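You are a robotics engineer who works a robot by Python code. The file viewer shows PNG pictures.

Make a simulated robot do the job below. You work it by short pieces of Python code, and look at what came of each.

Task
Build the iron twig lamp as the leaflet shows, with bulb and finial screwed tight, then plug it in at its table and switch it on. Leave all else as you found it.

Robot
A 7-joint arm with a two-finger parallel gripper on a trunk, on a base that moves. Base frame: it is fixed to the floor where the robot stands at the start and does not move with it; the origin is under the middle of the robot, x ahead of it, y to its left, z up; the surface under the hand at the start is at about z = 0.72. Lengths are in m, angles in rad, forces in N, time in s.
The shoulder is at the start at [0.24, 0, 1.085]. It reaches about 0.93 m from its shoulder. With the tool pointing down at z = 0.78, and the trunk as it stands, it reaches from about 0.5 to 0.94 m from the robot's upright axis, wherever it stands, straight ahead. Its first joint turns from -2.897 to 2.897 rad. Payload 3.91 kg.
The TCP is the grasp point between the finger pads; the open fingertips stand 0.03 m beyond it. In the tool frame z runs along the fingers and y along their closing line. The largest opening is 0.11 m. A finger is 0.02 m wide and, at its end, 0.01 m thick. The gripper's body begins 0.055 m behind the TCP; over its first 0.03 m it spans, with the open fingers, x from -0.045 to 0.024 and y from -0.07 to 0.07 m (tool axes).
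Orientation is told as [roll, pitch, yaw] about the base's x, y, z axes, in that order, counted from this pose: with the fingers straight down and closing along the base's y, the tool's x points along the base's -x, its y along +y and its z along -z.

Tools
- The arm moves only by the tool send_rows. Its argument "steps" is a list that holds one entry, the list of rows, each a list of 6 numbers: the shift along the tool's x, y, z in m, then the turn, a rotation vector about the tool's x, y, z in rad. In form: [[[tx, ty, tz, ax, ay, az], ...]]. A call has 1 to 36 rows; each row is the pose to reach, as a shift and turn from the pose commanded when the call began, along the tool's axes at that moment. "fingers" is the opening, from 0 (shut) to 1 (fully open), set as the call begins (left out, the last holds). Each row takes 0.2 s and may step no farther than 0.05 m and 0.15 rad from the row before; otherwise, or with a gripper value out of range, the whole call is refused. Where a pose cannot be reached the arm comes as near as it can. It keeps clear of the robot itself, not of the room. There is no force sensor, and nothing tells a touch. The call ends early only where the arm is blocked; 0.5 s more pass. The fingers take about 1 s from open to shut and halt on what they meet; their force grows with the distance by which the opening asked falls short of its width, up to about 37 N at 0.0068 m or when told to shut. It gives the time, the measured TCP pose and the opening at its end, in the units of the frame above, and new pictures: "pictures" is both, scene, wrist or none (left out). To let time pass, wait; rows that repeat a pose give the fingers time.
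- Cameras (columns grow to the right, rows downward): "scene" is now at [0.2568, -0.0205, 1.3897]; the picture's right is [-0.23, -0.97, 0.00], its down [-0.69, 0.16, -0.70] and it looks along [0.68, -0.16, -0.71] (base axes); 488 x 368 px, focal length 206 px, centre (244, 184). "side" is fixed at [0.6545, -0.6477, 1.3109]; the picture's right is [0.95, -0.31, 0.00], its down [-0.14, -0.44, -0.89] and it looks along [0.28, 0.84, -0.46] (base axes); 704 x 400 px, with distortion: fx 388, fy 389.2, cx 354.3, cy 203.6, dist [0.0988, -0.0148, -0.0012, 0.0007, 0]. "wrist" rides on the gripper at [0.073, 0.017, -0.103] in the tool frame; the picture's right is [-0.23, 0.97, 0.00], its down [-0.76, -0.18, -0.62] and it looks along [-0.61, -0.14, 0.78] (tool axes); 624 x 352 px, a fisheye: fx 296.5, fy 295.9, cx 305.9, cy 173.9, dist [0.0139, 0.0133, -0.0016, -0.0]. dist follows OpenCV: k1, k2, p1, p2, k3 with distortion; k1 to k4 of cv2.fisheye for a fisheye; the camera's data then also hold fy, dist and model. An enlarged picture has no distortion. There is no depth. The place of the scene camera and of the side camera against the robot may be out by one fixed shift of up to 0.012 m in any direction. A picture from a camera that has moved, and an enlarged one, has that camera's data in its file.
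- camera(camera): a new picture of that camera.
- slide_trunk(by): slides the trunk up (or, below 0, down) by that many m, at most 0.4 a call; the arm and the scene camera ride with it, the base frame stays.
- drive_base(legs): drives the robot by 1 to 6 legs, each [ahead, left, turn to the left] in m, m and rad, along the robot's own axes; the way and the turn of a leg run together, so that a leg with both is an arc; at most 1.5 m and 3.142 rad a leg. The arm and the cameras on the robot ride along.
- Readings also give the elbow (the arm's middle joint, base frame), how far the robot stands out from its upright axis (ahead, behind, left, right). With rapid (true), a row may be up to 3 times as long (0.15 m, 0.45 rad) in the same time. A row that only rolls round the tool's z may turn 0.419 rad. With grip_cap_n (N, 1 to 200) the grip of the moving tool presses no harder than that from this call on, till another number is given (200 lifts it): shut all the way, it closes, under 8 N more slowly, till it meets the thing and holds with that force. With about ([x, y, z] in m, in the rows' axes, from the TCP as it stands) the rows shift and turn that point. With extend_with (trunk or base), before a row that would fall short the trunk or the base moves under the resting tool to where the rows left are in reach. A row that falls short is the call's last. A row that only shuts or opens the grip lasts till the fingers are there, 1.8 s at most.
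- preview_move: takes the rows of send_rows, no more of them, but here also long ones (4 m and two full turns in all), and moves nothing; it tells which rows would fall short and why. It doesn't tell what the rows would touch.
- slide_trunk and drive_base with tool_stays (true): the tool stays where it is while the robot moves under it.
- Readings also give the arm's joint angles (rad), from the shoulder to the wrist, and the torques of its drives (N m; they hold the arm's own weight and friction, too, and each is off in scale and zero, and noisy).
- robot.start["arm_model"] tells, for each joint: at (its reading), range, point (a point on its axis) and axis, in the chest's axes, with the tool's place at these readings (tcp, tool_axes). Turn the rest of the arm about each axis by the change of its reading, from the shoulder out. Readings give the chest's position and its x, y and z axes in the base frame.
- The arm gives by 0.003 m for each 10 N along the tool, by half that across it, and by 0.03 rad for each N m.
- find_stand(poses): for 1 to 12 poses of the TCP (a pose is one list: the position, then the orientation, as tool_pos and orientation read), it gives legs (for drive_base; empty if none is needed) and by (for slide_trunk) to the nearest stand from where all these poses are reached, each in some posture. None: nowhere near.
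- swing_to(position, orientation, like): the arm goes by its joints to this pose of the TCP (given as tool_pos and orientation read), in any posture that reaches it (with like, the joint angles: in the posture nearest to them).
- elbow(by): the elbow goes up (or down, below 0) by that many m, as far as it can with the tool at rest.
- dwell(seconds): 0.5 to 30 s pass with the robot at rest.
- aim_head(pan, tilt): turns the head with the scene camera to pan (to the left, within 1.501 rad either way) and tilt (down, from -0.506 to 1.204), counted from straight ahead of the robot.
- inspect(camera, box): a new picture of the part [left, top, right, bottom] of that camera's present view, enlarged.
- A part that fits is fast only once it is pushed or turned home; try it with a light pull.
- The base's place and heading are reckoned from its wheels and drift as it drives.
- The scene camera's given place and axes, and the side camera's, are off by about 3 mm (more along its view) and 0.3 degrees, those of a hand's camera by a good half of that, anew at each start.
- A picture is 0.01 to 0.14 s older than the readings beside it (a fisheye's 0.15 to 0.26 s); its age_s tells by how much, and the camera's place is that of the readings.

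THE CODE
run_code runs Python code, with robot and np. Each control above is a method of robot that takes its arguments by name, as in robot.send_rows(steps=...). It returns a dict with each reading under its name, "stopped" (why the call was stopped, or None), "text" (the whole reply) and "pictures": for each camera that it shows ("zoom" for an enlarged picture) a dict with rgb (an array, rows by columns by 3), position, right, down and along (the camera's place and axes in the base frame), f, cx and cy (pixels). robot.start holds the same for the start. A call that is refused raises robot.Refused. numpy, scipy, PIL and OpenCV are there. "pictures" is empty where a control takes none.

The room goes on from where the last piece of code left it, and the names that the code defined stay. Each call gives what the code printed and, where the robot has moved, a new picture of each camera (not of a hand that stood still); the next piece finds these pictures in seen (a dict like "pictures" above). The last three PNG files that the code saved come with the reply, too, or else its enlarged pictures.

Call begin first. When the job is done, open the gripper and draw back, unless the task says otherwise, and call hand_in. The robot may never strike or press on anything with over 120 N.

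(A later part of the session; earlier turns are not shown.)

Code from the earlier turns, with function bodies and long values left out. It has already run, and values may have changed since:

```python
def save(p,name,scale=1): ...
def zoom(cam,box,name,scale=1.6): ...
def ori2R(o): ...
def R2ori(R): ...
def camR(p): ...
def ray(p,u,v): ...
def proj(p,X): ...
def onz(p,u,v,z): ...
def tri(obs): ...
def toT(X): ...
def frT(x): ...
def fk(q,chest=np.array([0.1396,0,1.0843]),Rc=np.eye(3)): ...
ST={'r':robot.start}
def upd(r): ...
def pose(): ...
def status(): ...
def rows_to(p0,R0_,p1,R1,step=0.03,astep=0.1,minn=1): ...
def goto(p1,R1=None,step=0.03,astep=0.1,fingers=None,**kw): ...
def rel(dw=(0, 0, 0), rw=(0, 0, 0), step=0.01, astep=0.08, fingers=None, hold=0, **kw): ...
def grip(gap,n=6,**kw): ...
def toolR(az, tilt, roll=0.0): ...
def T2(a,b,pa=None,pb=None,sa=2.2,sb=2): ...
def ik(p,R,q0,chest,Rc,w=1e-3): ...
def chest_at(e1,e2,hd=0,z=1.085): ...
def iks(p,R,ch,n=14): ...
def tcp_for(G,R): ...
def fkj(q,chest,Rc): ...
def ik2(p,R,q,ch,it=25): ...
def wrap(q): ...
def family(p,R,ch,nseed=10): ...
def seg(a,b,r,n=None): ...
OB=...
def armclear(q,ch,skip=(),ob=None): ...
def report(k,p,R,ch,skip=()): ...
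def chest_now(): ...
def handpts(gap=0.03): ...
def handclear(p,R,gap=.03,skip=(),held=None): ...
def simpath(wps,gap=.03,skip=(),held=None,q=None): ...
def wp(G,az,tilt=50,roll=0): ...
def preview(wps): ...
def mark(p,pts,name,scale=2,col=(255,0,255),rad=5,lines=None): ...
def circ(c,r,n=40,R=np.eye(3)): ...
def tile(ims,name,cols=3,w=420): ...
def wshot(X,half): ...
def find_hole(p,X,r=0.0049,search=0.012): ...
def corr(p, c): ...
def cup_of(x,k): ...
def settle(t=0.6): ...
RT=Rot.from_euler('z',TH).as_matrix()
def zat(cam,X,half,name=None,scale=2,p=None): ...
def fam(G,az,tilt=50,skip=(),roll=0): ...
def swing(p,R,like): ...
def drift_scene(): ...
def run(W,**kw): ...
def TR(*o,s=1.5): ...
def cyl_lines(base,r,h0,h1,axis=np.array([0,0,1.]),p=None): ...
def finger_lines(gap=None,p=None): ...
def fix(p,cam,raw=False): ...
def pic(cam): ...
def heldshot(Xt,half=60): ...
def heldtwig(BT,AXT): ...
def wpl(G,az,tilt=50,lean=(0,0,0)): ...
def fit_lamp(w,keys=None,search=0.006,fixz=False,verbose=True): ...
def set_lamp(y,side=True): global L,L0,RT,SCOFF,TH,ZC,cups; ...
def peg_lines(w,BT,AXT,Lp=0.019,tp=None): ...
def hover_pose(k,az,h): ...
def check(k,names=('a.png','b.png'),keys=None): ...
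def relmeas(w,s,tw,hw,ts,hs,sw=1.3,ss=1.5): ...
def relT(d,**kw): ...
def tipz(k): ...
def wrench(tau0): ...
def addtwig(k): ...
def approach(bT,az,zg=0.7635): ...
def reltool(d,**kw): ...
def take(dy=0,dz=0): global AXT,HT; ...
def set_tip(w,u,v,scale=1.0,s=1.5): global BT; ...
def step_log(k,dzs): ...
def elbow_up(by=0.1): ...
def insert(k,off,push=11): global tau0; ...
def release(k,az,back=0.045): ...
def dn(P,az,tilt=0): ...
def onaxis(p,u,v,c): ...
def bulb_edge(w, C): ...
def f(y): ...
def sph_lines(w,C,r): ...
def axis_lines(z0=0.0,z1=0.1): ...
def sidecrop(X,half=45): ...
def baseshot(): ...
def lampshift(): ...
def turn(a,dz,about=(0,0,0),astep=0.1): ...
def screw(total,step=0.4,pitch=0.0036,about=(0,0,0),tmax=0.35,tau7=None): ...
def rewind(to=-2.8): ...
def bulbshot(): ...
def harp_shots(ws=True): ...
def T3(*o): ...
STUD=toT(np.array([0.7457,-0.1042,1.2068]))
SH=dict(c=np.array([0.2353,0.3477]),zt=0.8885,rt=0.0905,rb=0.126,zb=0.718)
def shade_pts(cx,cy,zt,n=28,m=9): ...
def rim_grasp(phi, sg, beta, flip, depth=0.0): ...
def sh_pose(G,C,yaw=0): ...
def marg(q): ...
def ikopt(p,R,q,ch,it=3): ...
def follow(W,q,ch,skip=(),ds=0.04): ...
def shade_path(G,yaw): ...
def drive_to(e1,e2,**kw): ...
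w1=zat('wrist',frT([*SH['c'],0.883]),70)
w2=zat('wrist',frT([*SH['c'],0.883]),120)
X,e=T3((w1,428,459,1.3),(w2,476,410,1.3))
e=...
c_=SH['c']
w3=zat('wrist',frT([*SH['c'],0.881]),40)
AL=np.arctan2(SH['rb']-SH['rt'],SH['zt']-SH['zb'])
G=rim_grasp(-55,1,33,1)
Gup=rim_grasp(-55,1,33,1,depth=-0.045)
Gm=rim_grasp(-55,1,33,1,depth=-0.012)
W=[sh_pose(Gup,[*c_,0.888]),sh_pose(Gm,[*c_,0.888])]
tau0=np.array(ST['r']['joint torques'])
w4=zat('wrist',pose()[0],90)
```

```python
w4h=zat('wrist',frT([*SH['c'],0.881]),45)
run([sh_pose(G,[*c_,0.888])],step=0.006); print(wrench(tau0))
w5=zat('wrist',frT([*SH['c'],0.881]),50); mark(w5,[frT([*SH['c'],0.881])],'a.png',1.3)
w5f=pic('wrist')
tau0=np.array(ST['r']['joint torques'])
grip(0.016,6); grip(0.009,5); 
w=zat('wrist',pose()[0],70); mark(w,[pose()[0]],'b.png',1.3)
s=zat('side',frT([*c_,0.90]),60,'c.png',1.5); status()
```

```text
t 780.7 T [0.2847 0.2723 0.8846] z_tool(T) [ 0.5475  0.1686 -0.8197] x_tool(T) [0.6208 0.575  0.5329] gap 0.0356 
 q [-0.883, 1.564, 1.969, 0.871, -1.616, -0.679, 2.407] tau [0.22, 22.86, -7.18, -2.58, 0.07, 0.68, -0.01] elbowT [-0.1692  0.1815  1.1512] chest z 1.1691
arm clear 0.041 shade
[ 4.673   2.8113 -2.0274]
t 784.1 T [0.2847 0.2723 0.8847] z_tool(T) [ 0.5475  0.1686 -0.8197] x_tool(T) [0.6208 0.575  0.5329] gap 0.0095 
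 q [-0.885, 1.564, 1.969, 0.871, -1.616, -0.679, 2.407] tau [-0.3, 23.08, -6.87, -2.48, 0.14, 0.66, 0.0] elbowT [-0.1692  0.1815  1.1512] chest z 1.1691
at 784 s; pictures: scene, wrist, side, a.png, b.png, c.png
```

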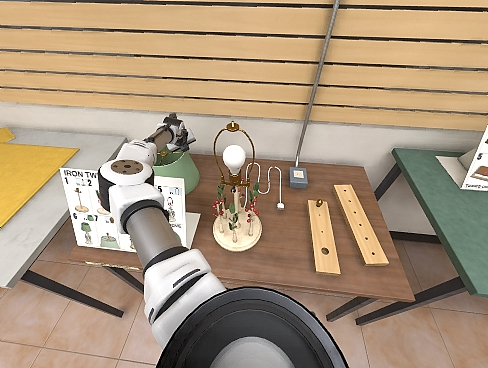

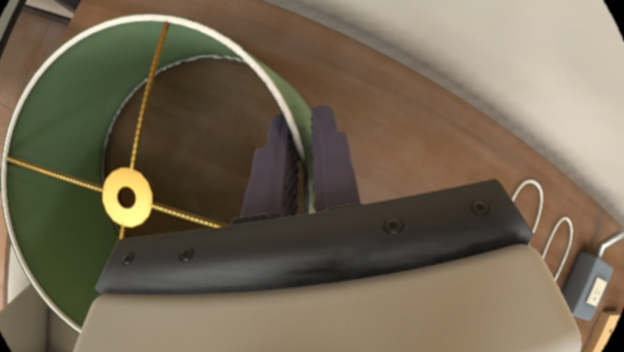

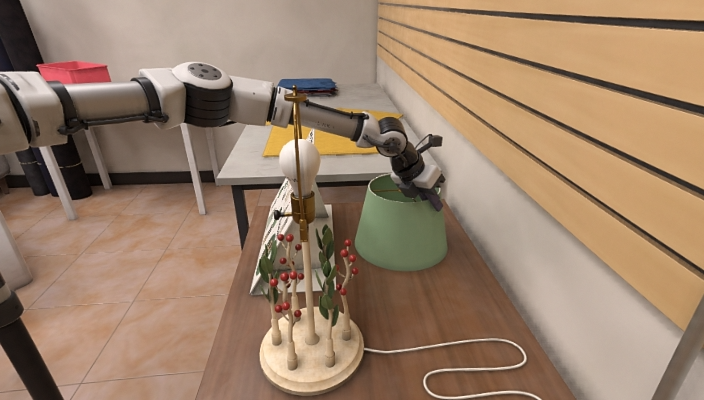

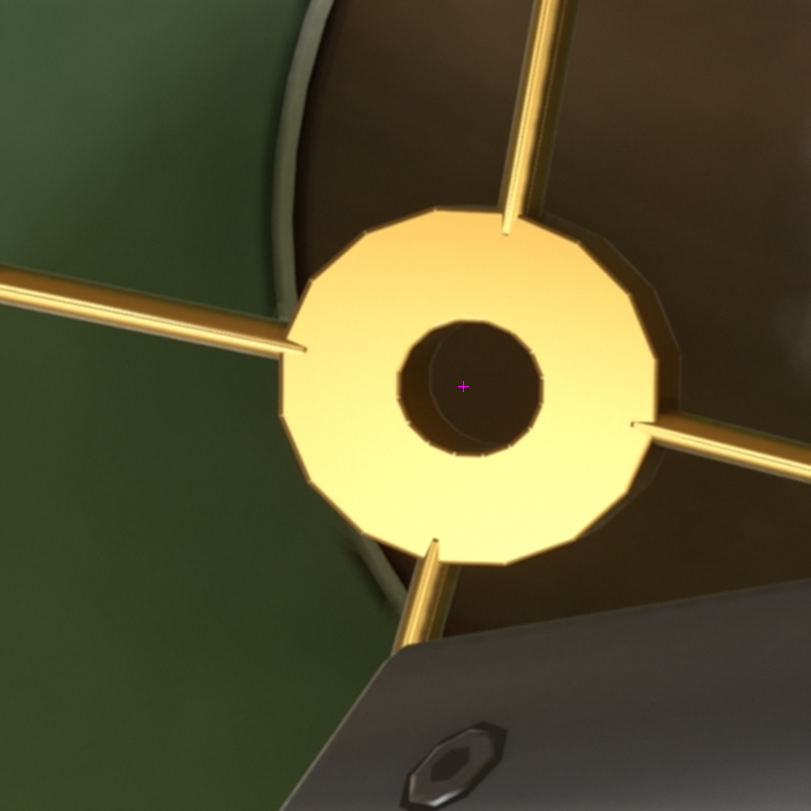

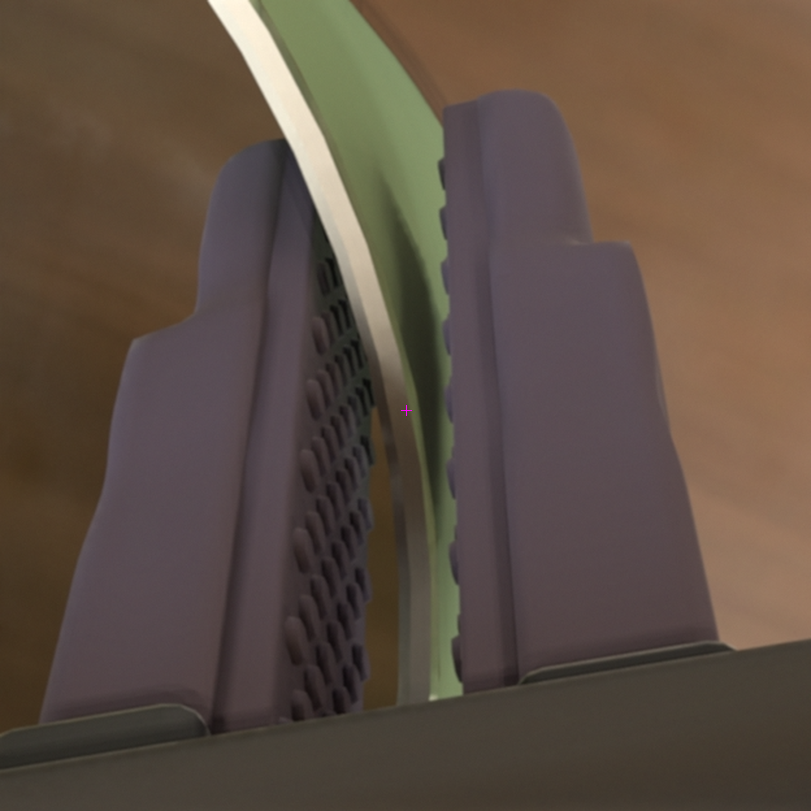

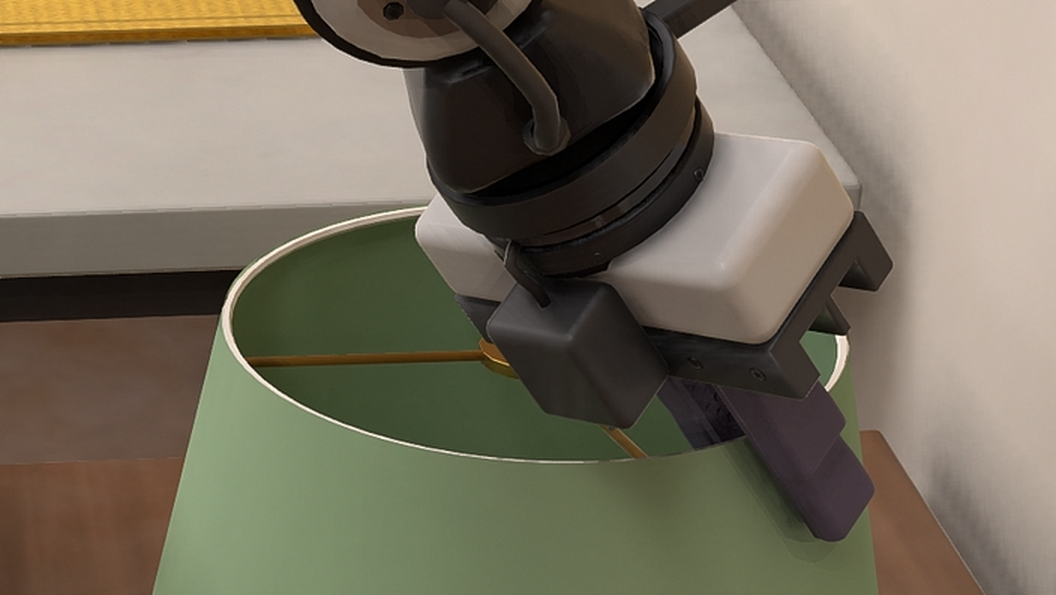

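```python
HUB0,e=T3((w1,428,459,1.3),(w2,476,410,1.3),(w3,447.5,397,1.3),(w5,470,388,1.3)); print(toT(HUB0),e)
grip(0,8,grip_cap_n=30); settle(); status(); print(wrench(tau0))
w6=zat('wrist',frT([*SH['c'],0.881]),50); mark(w6,[HUB0],'a.png',1.3,lines=[circ(HUB0,.015),circ(HUB0,.0056)])
w=zat('wrist',pose()[0],70); mark(w,[pose()[0]],'b.png',1.3)
s=zat('side',frT([*c_,0.81]),100); mark(s,[],'c.png',1.5,lines=[circ(frT([0.2353,0.3477,0.889]),0.0905),circ(frT([0.2353,0.3477,0.719]),0.126)])
```

```text
[0.2339 0.3455 0.8799] [0.0002, 0.0002, 0.0003, 0.0003]
t 787.1 T [0.2844 0.2724 0.8843] z_tool(T) [ 0.549   0.1648 -0.8194] x_tool(T) [0.6193 0.5782 0.5312] gap 0.0037 
 q [-0.887, 1.56, 1.963, 0.873, -1.62, -0.677, 2.409] tau [0.3, 22.92, -7.2, -1.86, 0.26, 0.81, 0.01] elbowT [-0.1712  0.1805  1.1523] chest z 1.1691
[ 3.8823  2.0319 -1.6644]
at 787 s; pictures: scene, wrist, side, a.png, b.png, c.png
```

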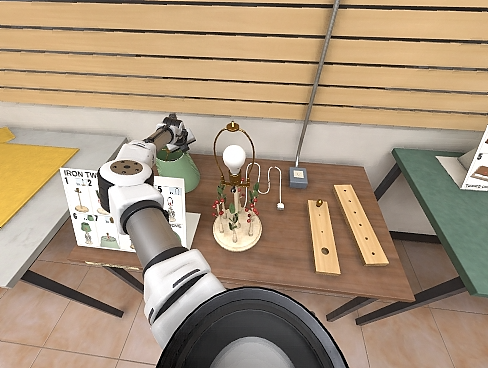

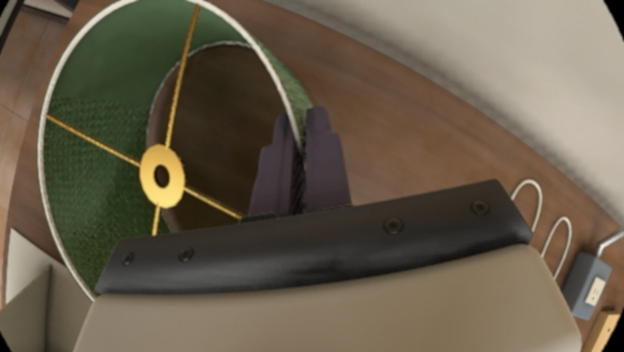

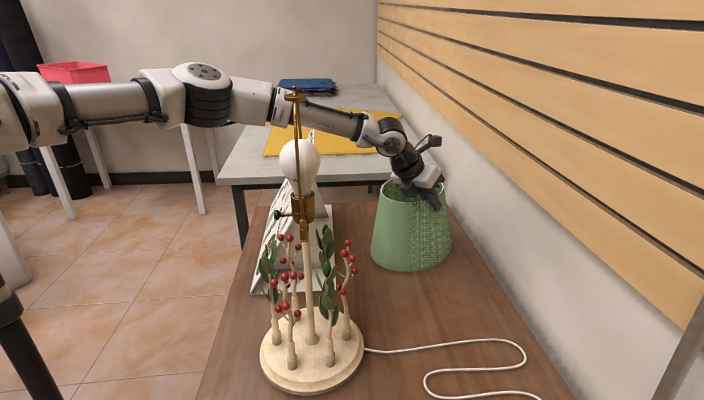

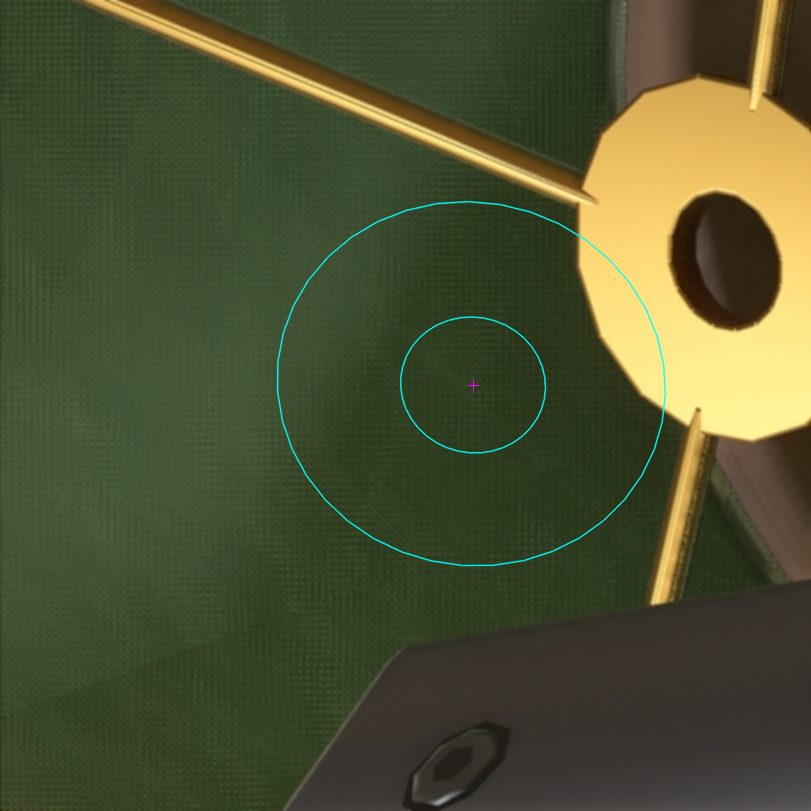

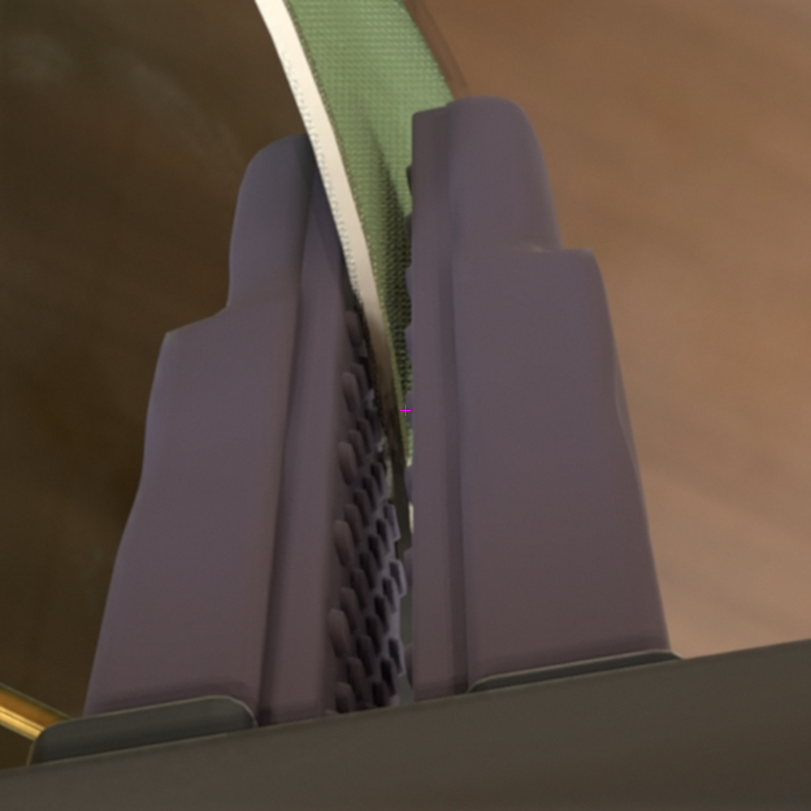

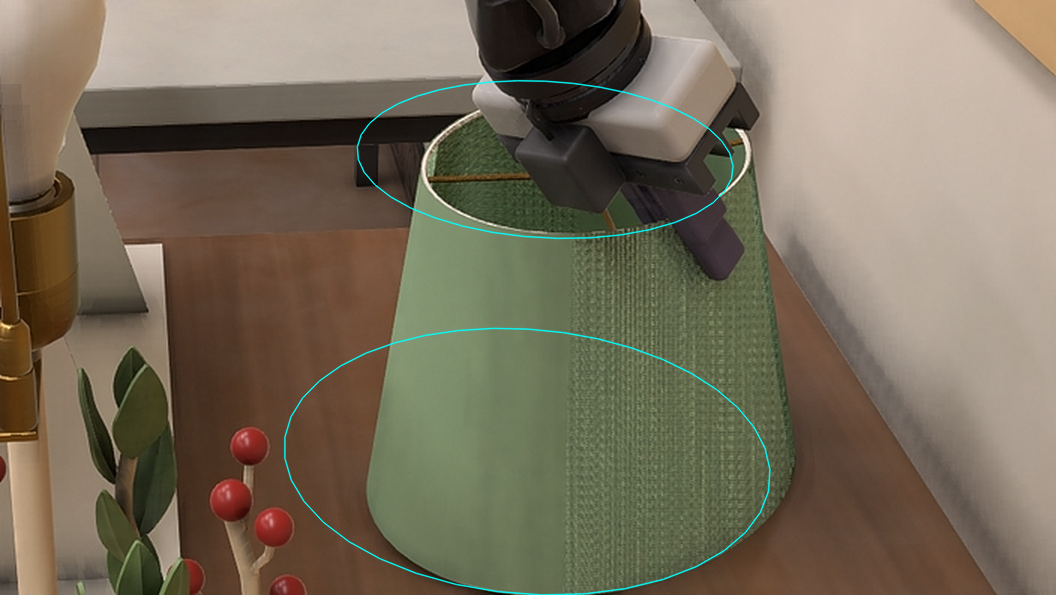

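```python
print(ST['r']['text'])
grip(0.03,8); settle(1.0); status()
w=zat('wrist',frT([*SH['c'],0.881]),110); mark(w,[HUB0],'a.png',1.3,lines=[circ(HUB0,.015),circ(frT([*SH['c'],0.888]),0.089)])
s=zat('side',frT([*c_,0.81]),100); mark(s,[],'c.png',1.5,lines=[circ(frT([0.2353,0.3477,0.889]),0.0905),circ(frT([0.2353,0.3477,0.719]),0.126)])
```

```text
time: 787.1
tool_pos: [1.0855, 0.0899, 0.8843]
orientation: [0.257, 0.56, -2.629]
finger_gap: 0.0037
joint angles: [-0.887, 1.56, 1.963, 0.873, -1.62, -0.677, 2.409]
joint torques: [0.3, 22.92, -7.2, -1.86, 0.26, 0.81, 0.01]
elbow: [0.621, 0.1083, 1.1523]
trunk travel left (down, up): [-0.685, -0.003]
robot x, y, heading: [0.0797, -0.0353, -0.226]
stands out: [0.979, 0.34, 0.393, 0.34]
chest position: [0.2198, -0.0639, 1.1691]
chest axes: [[0.9749, -0.2228, 0.0], [0.2228, 0.9749, -0.0001], [0.0, 0.0001, 1.0]]
head pan, tilt: [0.099, 0.852]
t 790.3 T [0.2844 0.2721 0.8843] z_tool(T) [ 0.5493  0.1702 -0.8181] x_tool(T) [0.6196 0.5739 0.5354] gap 0.0293 
 q [-0.885, 1.564, 1.97, 0.878, -1.609, -0.675, 2.398] tau [-0.43, 22.62, -6.84, -2.72, 0.1, 0.66, 0.01] elbowT [-0.1695  0.1811  1.1541] chest z 1.1691
at 790 s; pictures: scene, wrist, side, a.png, c.png
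```

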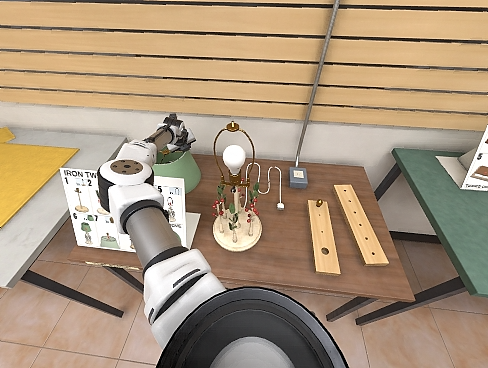

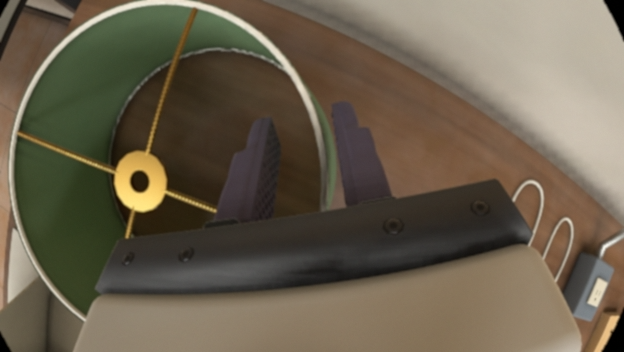

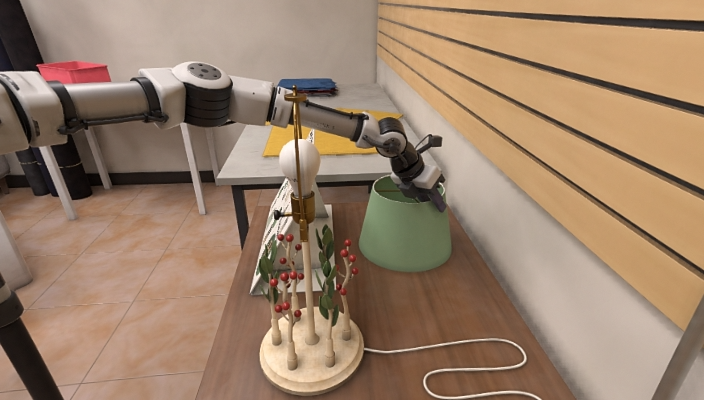

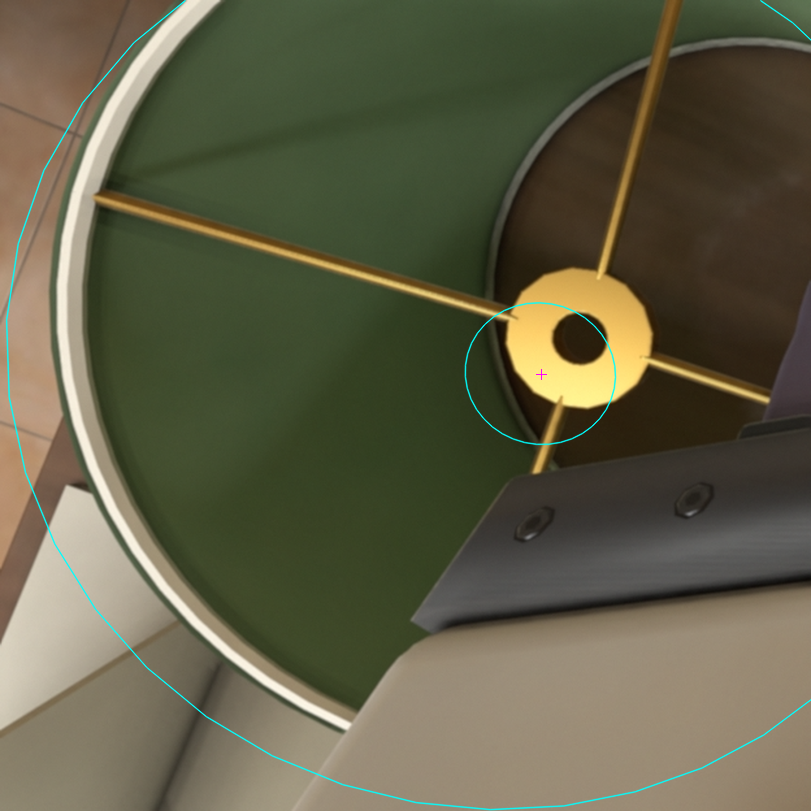

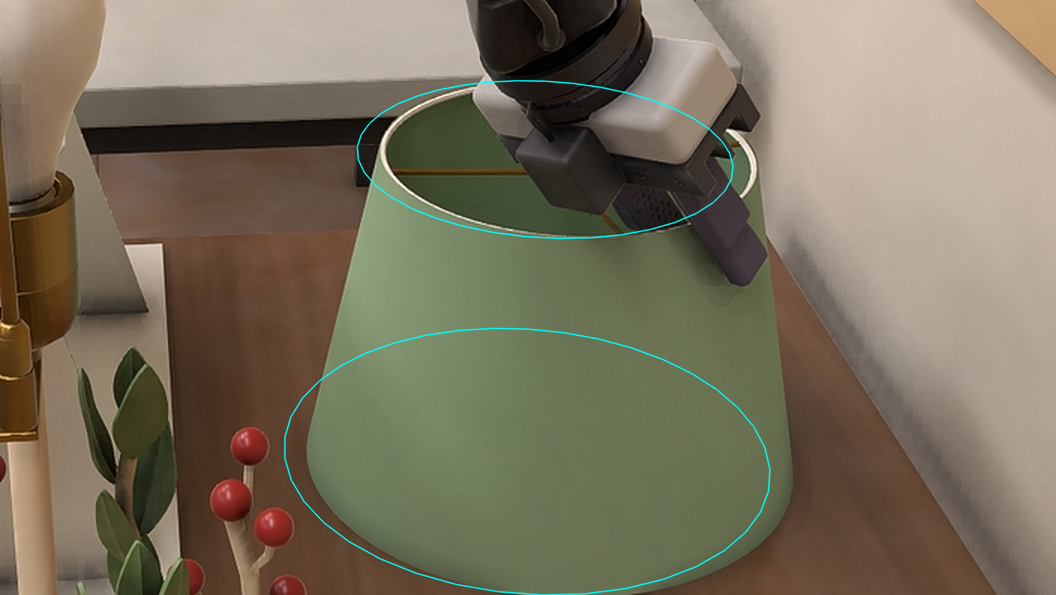

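```python
wf=pic('wrist')
from scipy.optimize import least_squares
from scipy.ndimage import map_coordinates, gaussian_filter
def rim_points(p,C,r,arange=(0,360),dr=0.012,n=72):
    g=p['rgb'].astype(float); g=g.min(2)
    out=[]
    for a in np.radians(np.linspace(*arange,n,endpoint=False)):
        d=np.array([np.cos(a),np.sin(a),0])@RT.T
        rs=np.linspace(r-dr,r+dr,61); uv=proj(p,C+rs[:,None]*d)
        if uv[:,0].min()<1 or uv[:,1].min()<1 or uv[:,0].max()>g.shape[1]-2 or uv[:,1].max()>g.shape[0]-2: continue
        v=map_coordinates(g,[uv[:,1]-.5,uv[:,0]-.5],order=1)
        if v.max()<150 or v.max()-np.median(v)<50: continue
        wgt=np.clip(v-(v.max()+np.median(v))/2,0,None); out.append(((uv*wgt[:,None]).sum(0)/wgt.sum(),a))
    return out
Hn=onz(w,580/1.3,338/1.3,0.880); print('hub now',toT(Hn),'moved',toT(Hn)-toT(HUB0))
for nm,p_,C in (('before',w5f,HUB0),('now',wf,Hn)):
    pts=rim_points(p_,np.r_[C[:2],0.886],0.088)
    P=np.array([toT(onz(p_,*uv,0.886)) for uv,a in pts])
    f=least_squares(lambda x:np.hypot(P[:,0]-x[0],P[:,1]-x[1])-x[2],[*toT(C)[:2],.088],loss='soft_l1',f_scale=.0005)
    print(nm,len(P),f.x,'resid mm',np.round(f.fun*1000,1))
mark(wf,[frT(x) for x in P],'a.png',2)
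```

```text
hub now [0.2442 0.3411 0.88  ] moved [ 0.0102 -0.0044  0.0001]
before 32 [0.2326 0.3457 0.0893] resid mm [ 0.1  0.1 -0.   0.  -0.1 -0.  -0.1 -0.1 -0.1 -0.2 -0.2 -0.1 -0.1  0.   2.8  5.1  2.9 -0.1 -0.1 -0.2 -0.2 -0.3 -0.3 -0.2 -0.  -0.   0.2  0.1 -0.   0.1  0.1
  0.1]
now 29 [0.2433 0.3414 0.0886] resid mm [ 0.2  0.2  0.1  0.  -0.1 -0.1 -0.2 -0.1 -0.1 -0.1  0.1  0.   0.  -0.1 -0.1  0.1  0.   0.   0.   0.1  0.1 -0.1 -0.1 -0.1 -0.1  0.   0.   0.1  0.1]
at 790 s; pictures: a.png
```

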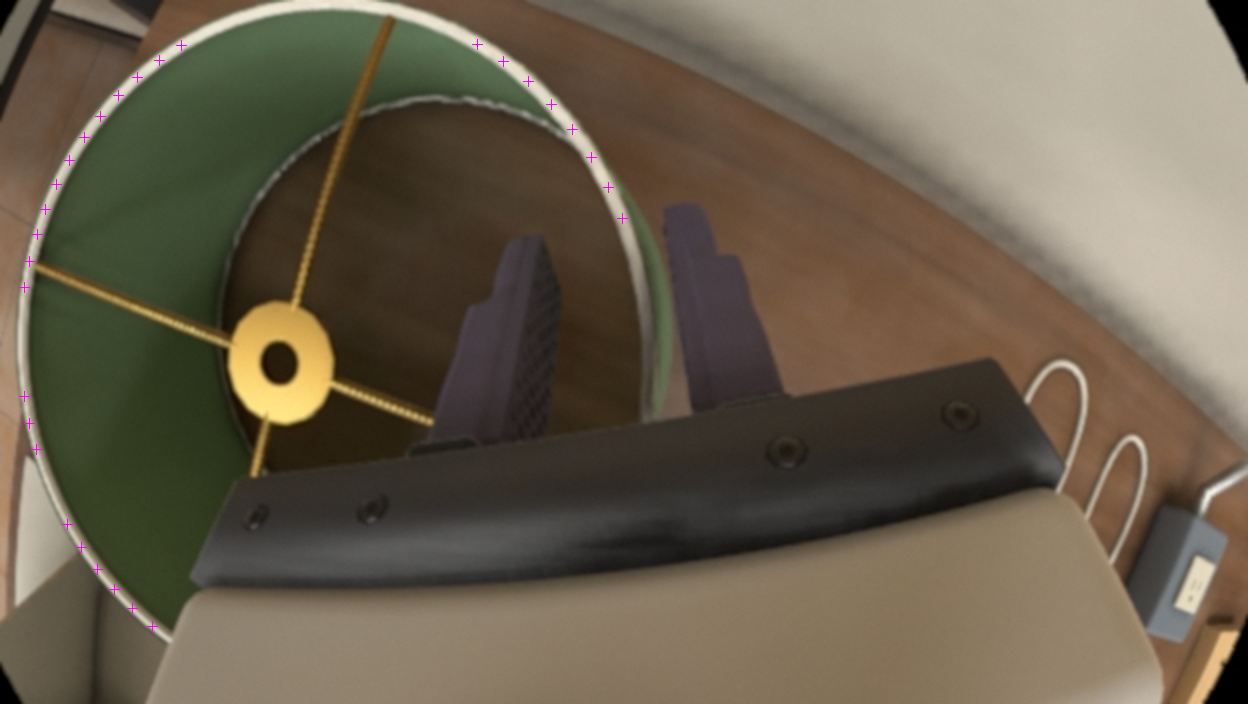

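```python
SH['c']=toT(Hn)[:2]; c_=SH['c']; OB['shade']=shade_pts(*c_,SH['zt'])
# spoke directions
for uv in ((97,198),(672,0),(768,399),(538,472)):
    P_=onz(w,uv[0]/1.3,uv[1]/1.3,0.884); d=toT(P_)-toT(Hn); print(np.degrees(np.arctan2(d[1],d[0])),np.hypot(*d[:2]))
p,R=pose()
rad=np.array([np.cos(np.radians(-55)),np.sin(np.radians(-55)),0])
relT(rad*0.005)
run([(pose()[0]+RT@(np.array([0,0,0.06])-rad*0.008),R)],step=0.012)
HT=np.array([-0.002,0,0.023])
def hubpose(C,az,tilt):
    R=toolR(az,tilt,180); return frT(C)-R@HT,R
for stand in [None,(-.66,-.2),(-.70,-.3)]:
  ch=chest_now() if stand is None else chest_at(*stand,0,1.165)
  for tilt in (30,36):
    for C,az in (([*c_,0.878],50),([0,0,1.385],45),([0,0,1.196],45)):
        F=family(*hubpose(C,az,tilt),ch); F=[q for q in F if q[2]>0 and q[5]<0 and q[0]<0.5]
        if len(F)==0: print(stand,tilt,C,'none'); continue
        q=max(F,key=lambda q:(marg(q)+np.array([0,.15,0,0,0,0,0])).min())
        print(stand,tilt,np.round(C,2),q.round(2),'%.3f %s'%armclear(q,ch,('shade',)))
```

```text
95.75686220773092 0.08878895358831156
5.843317557652684 0.07145274836391197
-84.13538120791927 0.04136265674245837
-170.9127073927952 0.028165556130497517
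t 793.7 T [0.2837 0.2736 0.9421] z_tool(T) [ 0.5493  0.1702 -0.8181] x_tool(T) [0.6196 0.5739 0.5354] gap 0.0293 
 q [-0.916, 1.674, 1.951, 0.939, -1.672, -0.744, 2.405] tau [-0.14, 23.14, -7.62, -2.86, 0.18, 0.72, 0.01] elbowT [-0.1792  0.1885  1.1846] chest z 1.1627
arm clear 0.094 leaflet
None 30 [0.24 0.34 0.88] [-0.93  1.51  1.75  0.86 -1.22 -1.05  2.21] 0.053 leaflet
None 30 [0, 0, 1.385] none
None 30 [0.  0.  1.2] [-1.24  2.03  1.11  2.13 -1.69 -1.77  1.42] 0.077 harp
None 36 [0.24 0.34 0.88] [-0.99  1.4   1.56  0.99 -0.9  -1.1   2.13] 0.030 leaflet
None 36 [0, 0, 1.385] none
None 36 [0.  0.  1.2] [-1.26  2.08  1.12  2.19 -1.62 -1.74  1.37] 0.077 harp
(-0.66, -0.2) 30 [np.float64(0.24418945824665883), np.float64(0.3410659899429149), 0.878] none
(-0.66, -0.2) 30 [0, 0, 1.385] none
(-0.66, -0.2) 30 [0.  0.  1.2] [-1.5   1.94  1.12  2.07 -1.59 -1.7   1.73] 0.077 harp
(-0.66, -0.2) 36 [np.float64(0.24418945824665883), np.float64(0.3410659899429149), 0.878] none
(-0.66, -0.2) 36 [0, 0, 1.385] none
(-0.66, -0.2) 36 [0.  0.  1.2] [-1.54  1.99  1.13  2.15 -1.53 -1.62  1.68] 0.077 harp
(-0.7, -0.3) 30 [np.float64(0.24418945824665883), np.float64(0.3410659899429149), 0.878] none
(-0.7, -0.3) 30 [0.   0.   1.38] [-1.32  2.09  0.99  1.34 -1.56 -1.9   2.25] 0.256 harp
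(-0.7, -0.3) 30 [0.  0.  1.2] [-1.52  1.91  1.22  1.83 -1.52 -1.6   2.  ] 0.077 harp
(-0.7, -0.3) 36 [np.float64(0.24418945824665883), np.float64(0.3410659899429149), 0.878] none
(-0.7, -0.3) 36 [0.   0.   1.38] [-1.39  2.1   0.98  1.46 -1.53 -1.81  2.21] 0.252 harp
(-0.7, -0.3) 36 [0.  0.  1.2] [-1.55  1.89  1.21  1.91 -1.41 -1.57  1.95] 0.077 harp
at 794 s; pictures: scene, wrist, side
```

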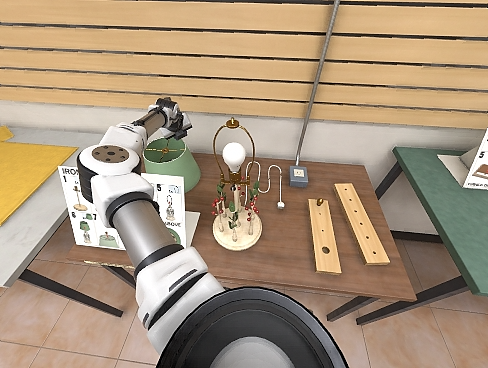

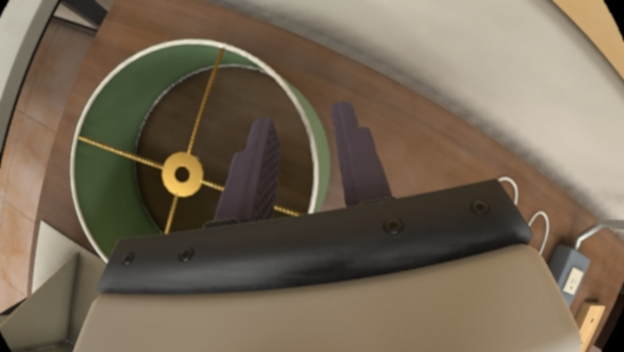

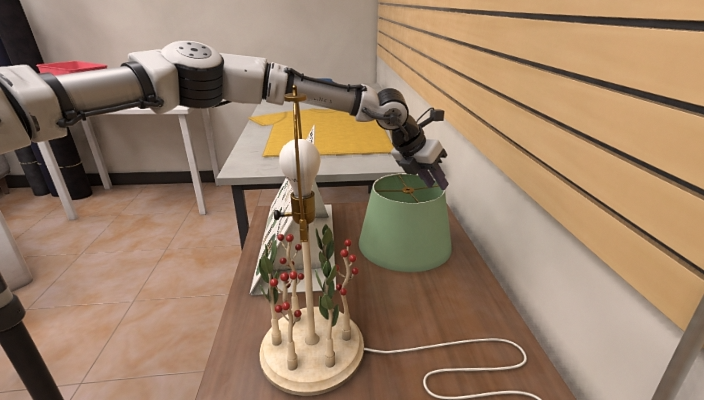

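```python
TI=30
def held_shade(az=45):
    R=toolR(az,TI,180); P=shade_pts(0,0,0.010,20,5); return np.c_[(P[:,:3]@RT.T)@R+HT,P[:,3]]
HS=held_shade()
Wp=[hubpose([*c_,0.97],50.8,TI),hubpose([*c_,0.878],50.8,TI)]
Wc=[hubpose([*c_,1.19],50.8,TI),hubpose([0.18,0.23,1.31],40,TI),hubpose([0.15,0.16,1.385],22,TI),hubpose([0,0,1.385],0,TI),hubpose([0,0,1.29],5,TI),hubpose([0,0,1.24],45,TI),hubpose([0,0,1.196],45,TI)]
q=simpath(Wp,0.045,skip=('shade',))
simpath(Wc,0.03,skip=('shade',),held=HS,q=q)
o=follow([Wp[-1]]+Wc,q,chest_now(),('shade',)); print(o[0],o[1]); print(np.round(o[2],2))
r=preview(Wp+Wc)
```

```text
wp [0.238 0.333 0.991] True arm 0.105 leaflet hand 0.150 leaflet lim 0.36 j2 [-0.89  1.8   2.06  0.9  -1.64 -1.    2.21] elb [-0.18  0.18  1.23]
wp [0.238 0.333 0.899] True arm 0.071 leaflet hand 0.120 leaflet lim 0.39 j2 [-0.86  1.67  2.12  0.85 -1.57 -0.89  2.16] elb [-0.16  0.18  1.18]
wp [0.238 0.333 1.211] True arm 0.087 leaflet hand 0.015 table lim 0.18 j2 [-0.74  1.99  1.93  0.48 -1.79 -1.34  2.54] elb [-0.15  0.12  1.3 ]
wp [0.173 0.224 1.331] True arm 0.158 harp hand 0.109 leaflet lim -0.14 j2 [-1.02  2.3   1.74  1.02 -1.95 -1.41  2.44] elb [-0.25  0.14  1.4 ]
wp [0.141 0.156 1.406] True arm 0.252 harp hand 0.084 harp lim -0.23 j2 [-1.11  2.39  1.54  1.06 -2.08 -1.48  2.69] elb [-0.28  0.12  1.43]
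wp [-0.01  -0.     1.406] True arm 0.252 harp hand 0.021 harp lim -0.28 j2 [-1.65  2.4   0.91  1.71 -2.3  -1.43  2.65] elb [-0.41  0.15  1.44]
wp [-0.01  -0.001  1.311] True arm 0.164 harp hand 0.066 harp lim -0.23 j2 [-1.72  2.37  0.98  1.98 -2.2  -1.22  2.46] elb [-0.43  0.16  1.43]
wp [-0.007 -0.007  1.261] True arm 0.117 harp hand 0.030 harp lim -0.59 j2 [-1.76  2.75  1.1   2.04 -2.25 -1.15  1.78] elb [-0.41  0.05  1.5 ]
wp [-0.007 -0.007  1.217] True arm 0.077 harp hand -0.005 harp lim -0.64 j2 [-1.73  2.8   1.19  2.13 -2.23 -1.01  1.72] elb [-0.4   0.03  1.51]
[ 1.4744 -0.0723  0.4834  0.4361  0.8908  0.2592  0.3661] (np.float64(0.07739834622865327), 'harp')
[[-0.86  1.67  2.12  0.85 -1.57 -0.89  2.16]
 [-0.74  1.97  1.85  0.48 -1.71 -1.36  2.54]
 [-1.03  2.2   1.54  1.02 -1.75 -1.51  2.42]
 [-1.07  2.24  1.3   1.06 -1.81 -1.63  2.64]
 [-1.33  2.12  0.78  1.71 -1.97 -1.74  2.45]
 [-1.39  2.01  0.87  1.98 -1.87 -1.62  2.26]
 [-1.28  2.15  1.07  2.04 -1.79 -1.75  1.49]
 [-1.27  2.09  1.13  2.13 -1.72 -1.72  1.42]]
every row is in reach
at 794 s; pictures: scene, wrist, side
```

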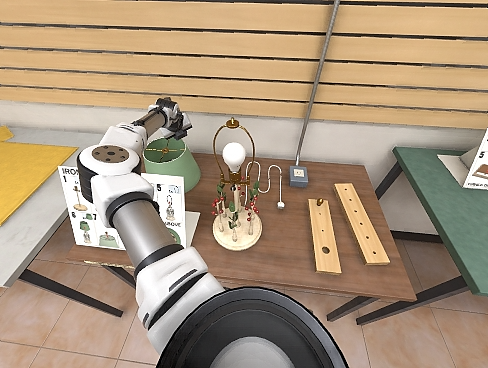

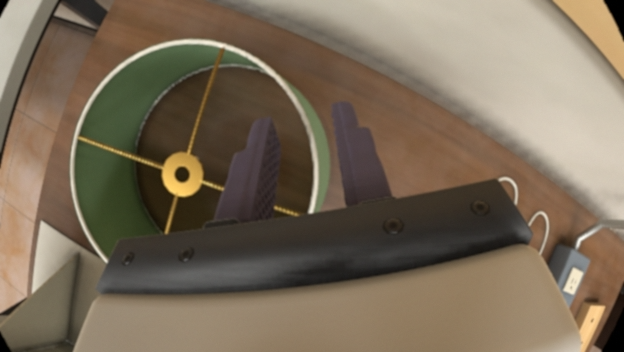

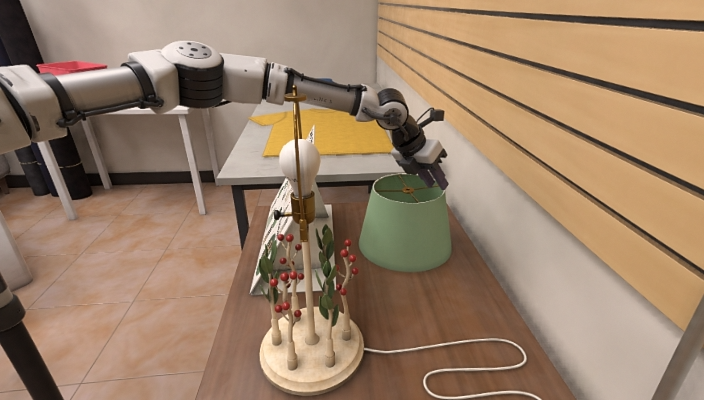

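```python
grip(0.045,2)
run([hubpose([*c_,1.05],50.8,TI)]+Wc[:3])
run(Wc[3:4])
sa=zat('wrist',frT(STUD),40); mark(sa,[frT(STUD)],'a.png',1.3)
run(Wc[4:5])
sb=zat('wrist',frT(STUD),45); mark(sb,[frT(STUD)],'b.png',1.3)
run([hubpose([0,0,1.25],45,TI)])
sc_=zat('wrist',frT(STUD),50); mark(sc_,[frT(STUD)],'c.png',1.3)
```

```text
t 801.6 T [0.1431 0.1563 1.4077] z_tool(T) [ 0.465   0.1847 -0.8658] x_tool(T) [0.8021 0.3261 0.5003] gap 0.0449 
 q [-0.99, 2.105, 1.082, 1.025, -1.552, -1.778, 2.634] tau [0.03, 16.39, -6.35, -1.16, 0.2, 0.56, 0.04] elbowT [-0.2316  0.1584  1.3573] chest z 1.1599
arm clear 0.235 harp
goto off by 0.005081107894863142 0.007577141002166759 time: 803.6
tool_pos: [0.7338, -0.1004, 1.4058]
orientation: [0.007, 0.524, 2.902]
finger_gap: 0.0449
joint angles: [-1.218, 2.025, 0.71, 1.7, -1.866, -1.876, 2.41]
joint torques: [-0.61, 12.38, -6.22, -3.98, 0.28, 0.47, -0.02]
elbow: [0.5073, 0.1632, 1.3436]
joints allow a turn about the tool's z of: [0.524, -0.349]
trunk travel left (down, up): [-0.677, 0.006]
robot x, y, heading: [0.0797, -0.03
t 804.2 T [-0.0121  0.0042  1.4057] z_tool(T) [ 0.4969 -0.0065 -0.8678] x_tool(T) [0.8678 0.0008 0.4969] gap 0.0449 
 q [-1.216, 2.026, 0.712, 1.696, -1.868, -1.878, 2.41] tau [-0.35, 12.39, -6.52, -4.2, 0.31, 0.51, -0.01] elbowT [-0.2947  0.207   1.3436] chest z 1.1618
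arm clear 0.259 harp
t 806.0 T [-0.0075 -0.0023  1.3107] z_tool(T) [ 0.5016  0.0477 -0.8638] x_tool(T) [0.8608 0.0716 0.5038] gap 0.0449 
 q [-1.272, 1.899, 0.82, 1.981, -1.772, -1.768, 2.22] tau [-0.32, 12.0, -7.01, -3.75, 0.44, 0.46, 0.01] elbowT [-0.3023  0.2325  1.3031] chest z 1.1619
arm clear 0.163 harp
t 808.4 T [-0.0086 -0.007   1.2695] z_tool(T) [ 0.3545  0.3543 -0.8653] x_tool(T) [0.612  0.6117 0.5012] gap 0.0449 
 q [-1.211, 2.058, 1.014, 2.019, -1.728, -1.874, 1.484] tau [-0.2, 11.2, -7.42, -4.69, 0.52, -0.02, 0.02] elbowT [-0.2868  0.2016  1.3477] chest z 1.1608
arm clear 0.125 harp
at 808 s; pictures: scene, wrist, side, a.png, b.png, c.png
```

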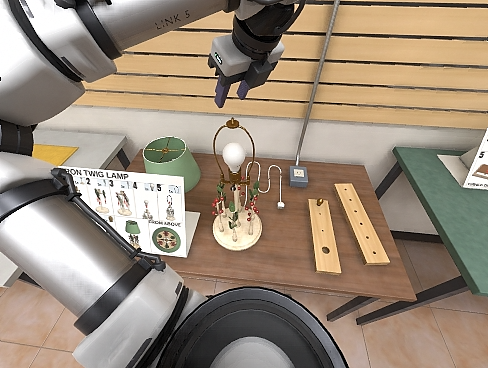

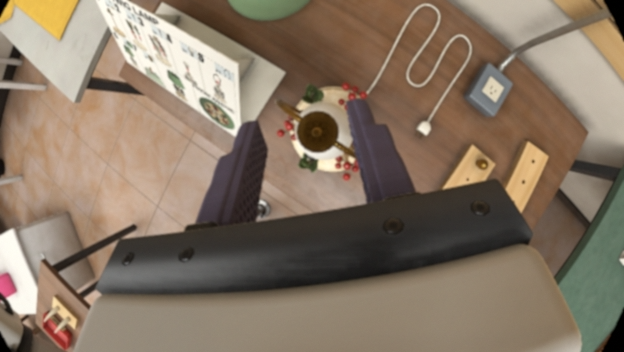

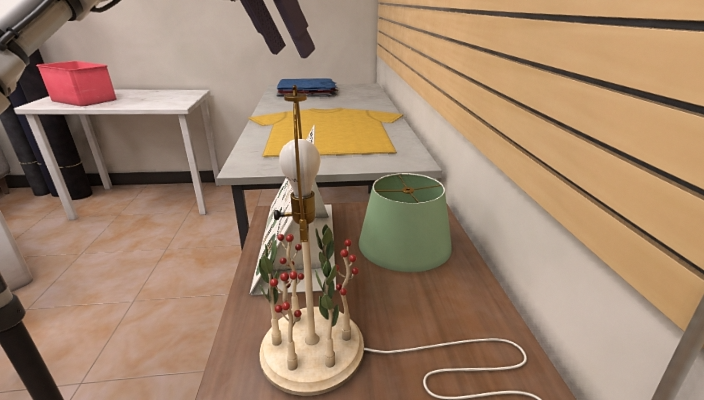

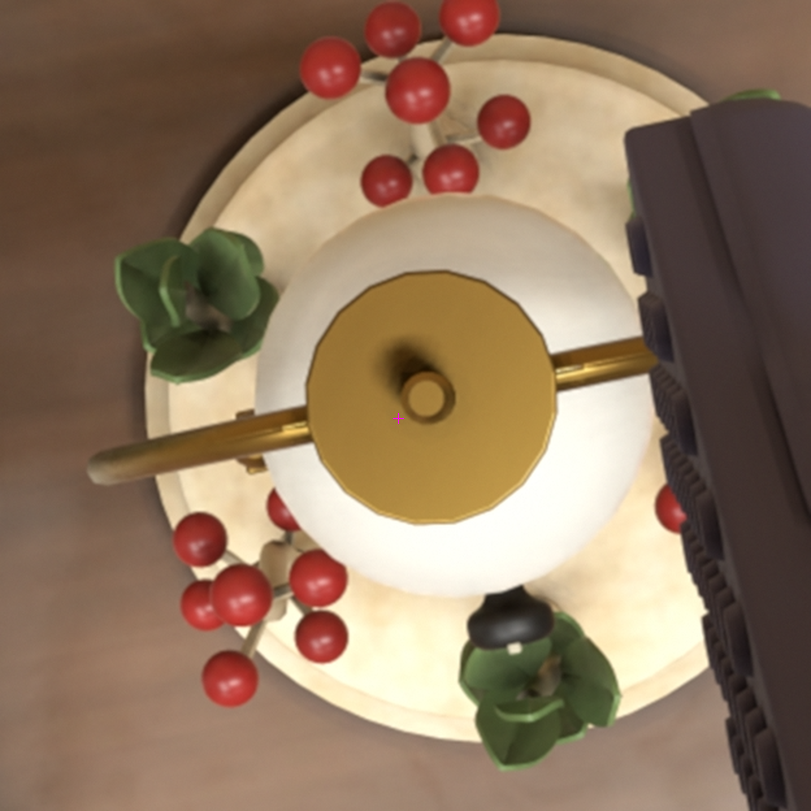

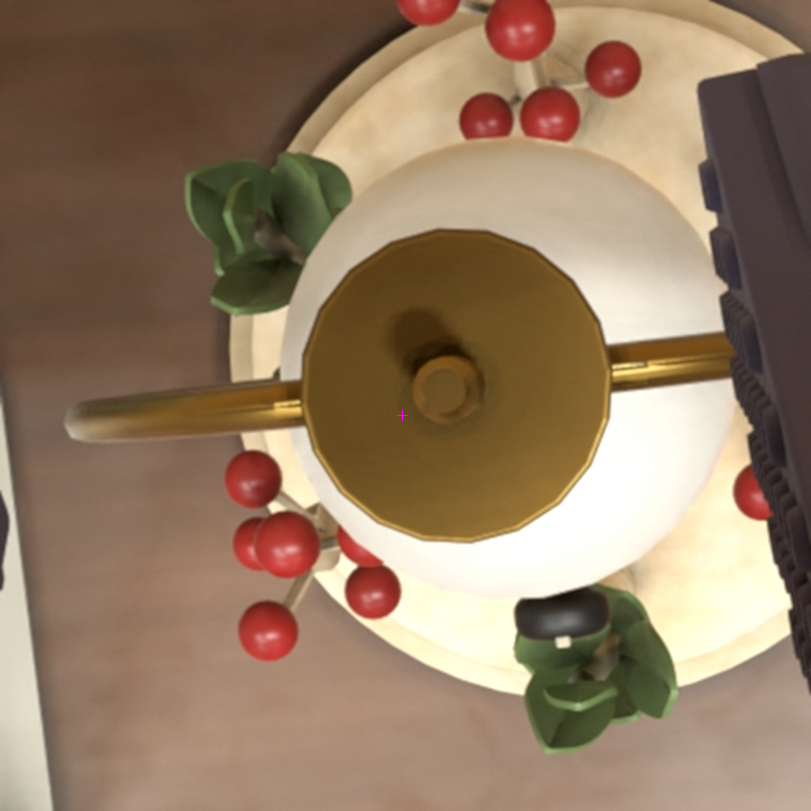

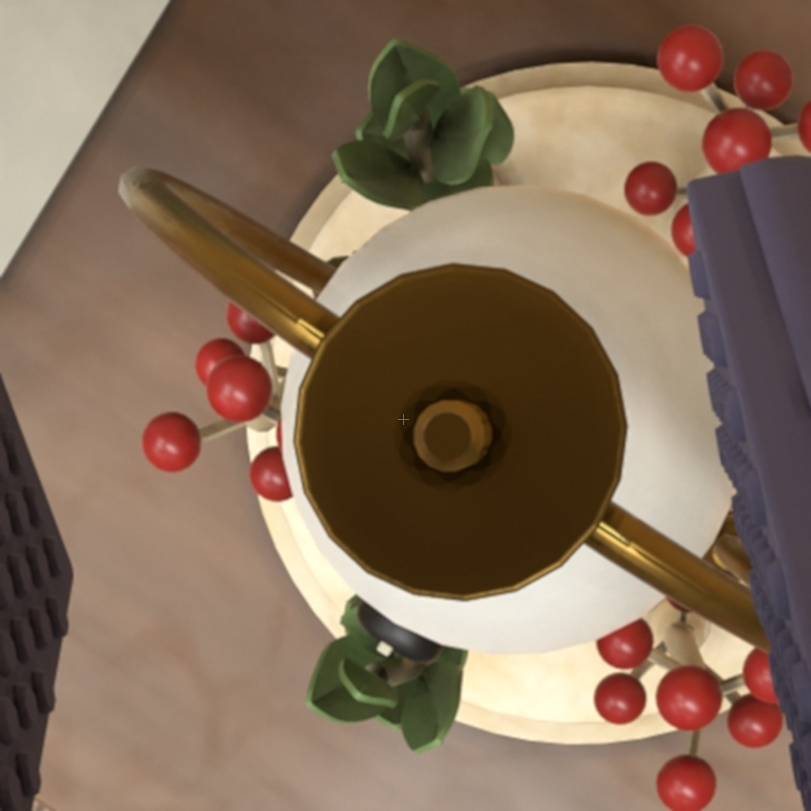

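```python
for p_,u,v in ((sa,427,396),(sb,444,389),(sc_,448,435)): print(toT(onz(p_,u/1.3,v/1.3,1.205)))
STUDW=onz(sc_,448/1.3,435/1.3,1.205)
# plate height from its 30 mm size
for zz in (1.188,1.191,1.194): print(zz,np.linalg.norm(onz(sc_,298/1.3,432/1.3,zz)-onz(sc_,627/1.3,430/1.3,zz)))
Wb=[hubpose([0.03,0.05,1.27],45,TI),hubpose([0.17,0.24,1.24],48,TI),hubpose([*c_,1.10],50.8,TI)]
simpath(Wb,0.045); r=preview(Wb)
if 'every row is in reach' in r['text']:
    run(Wb); elbow_up(0.07)
    simpath([hubpose([*c_,0.95],50.8,TI),hubpose([*c_,0.878],50.8,TI)],0.045,skip=('shade',))
h1=zat('wrist',Hn,40); mark(h1,[Hn],'a.png',1.3)
```

```text
[ 0.0019 -0.      1.205 ]
[ 0.002  -0.0003  1.205 ]
[ 0.001  -0.0002  1.205 ]
1.188 0.02971999242797934
1.191 0.029293708928056137
1.194 0.02886742542813302
wp [0.023 0.043 1.291] True arm 0.126 harp hand 0.045 harp lim 0.11 j2 [-1.23  2.04  1.04  1.87 -1.66 -1.87  1.67] elb [-0.29  0.21  1.34]
wp [0.163 0.233 1.261] True arm 0.133 harp hand 0.086 harp lim 0.13 j2 [-1.07  1.95  1.31  1.21 -1.4  -1.65  2.18] elb [-0.24  0.2   1.3 ]
wp [0.238 0.333 1.121] True arm 0.137 harp hand 0.212 shade lim 0.24 j2 [-0.88  1.74  1.47  0.75 -1.26 -1.38  2.38] elb [-0.17  0.17  1.23]
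every row is in reach
t 814.2 T [0.2387 0.3318 1.1193] z_tool(T) [ 0.317   0.3883 -0.8653] x_tool(T) [0.5486 0.6692 0.5012] gap 0.0449 
 q [-0.883, 1.731, 1.442, 0.763, -1.232, -1.391, 2.384] tau [-0.14, 23.21, -6.57, 0.04, 0.35, 0.49, -0.01] elbowT [-0.1698  0.1759  1.2231] chest z 1.1608
arm clear 0.134 harp
t 816.2 T [0.2404 0.3318 1.1207] z_tool(T) [ 0.317   0.3883 -0.8653] x_tool(T) [0.5486 0.6692 0.5012] gap 0.0449 
 q [-0.82, 1.991, 2.147, 0.759, -1.918, -1.124, 2.388] tau [-0.12, 22.18, -5.36, -5.6, 0.39, 0.44, -0.01] elbowT [-0.1709  0.1496  1.2893] chest z 1.1613
arm clear 0.147 harp
wp [0.238 0.333 0.971] True arm 0.112 harp hand 0.143 leaflet lim 0.19 j2 [-0.84  1.84  2.25  0.88 -1.81 -0.9   2.22] elb [-0.17  0.17  1.24]
wp [0.238 0.333 0.899] True arm 0.077 leaflet hand 0.120 leaflet lim 0.27 j3 [-0.81  1.73  2.3   0.84 -1.76 -0.82  2.18] elb [-0.16  0.17  1.19]
at 816 s; pictures: scene, wrist, side, a.png
```

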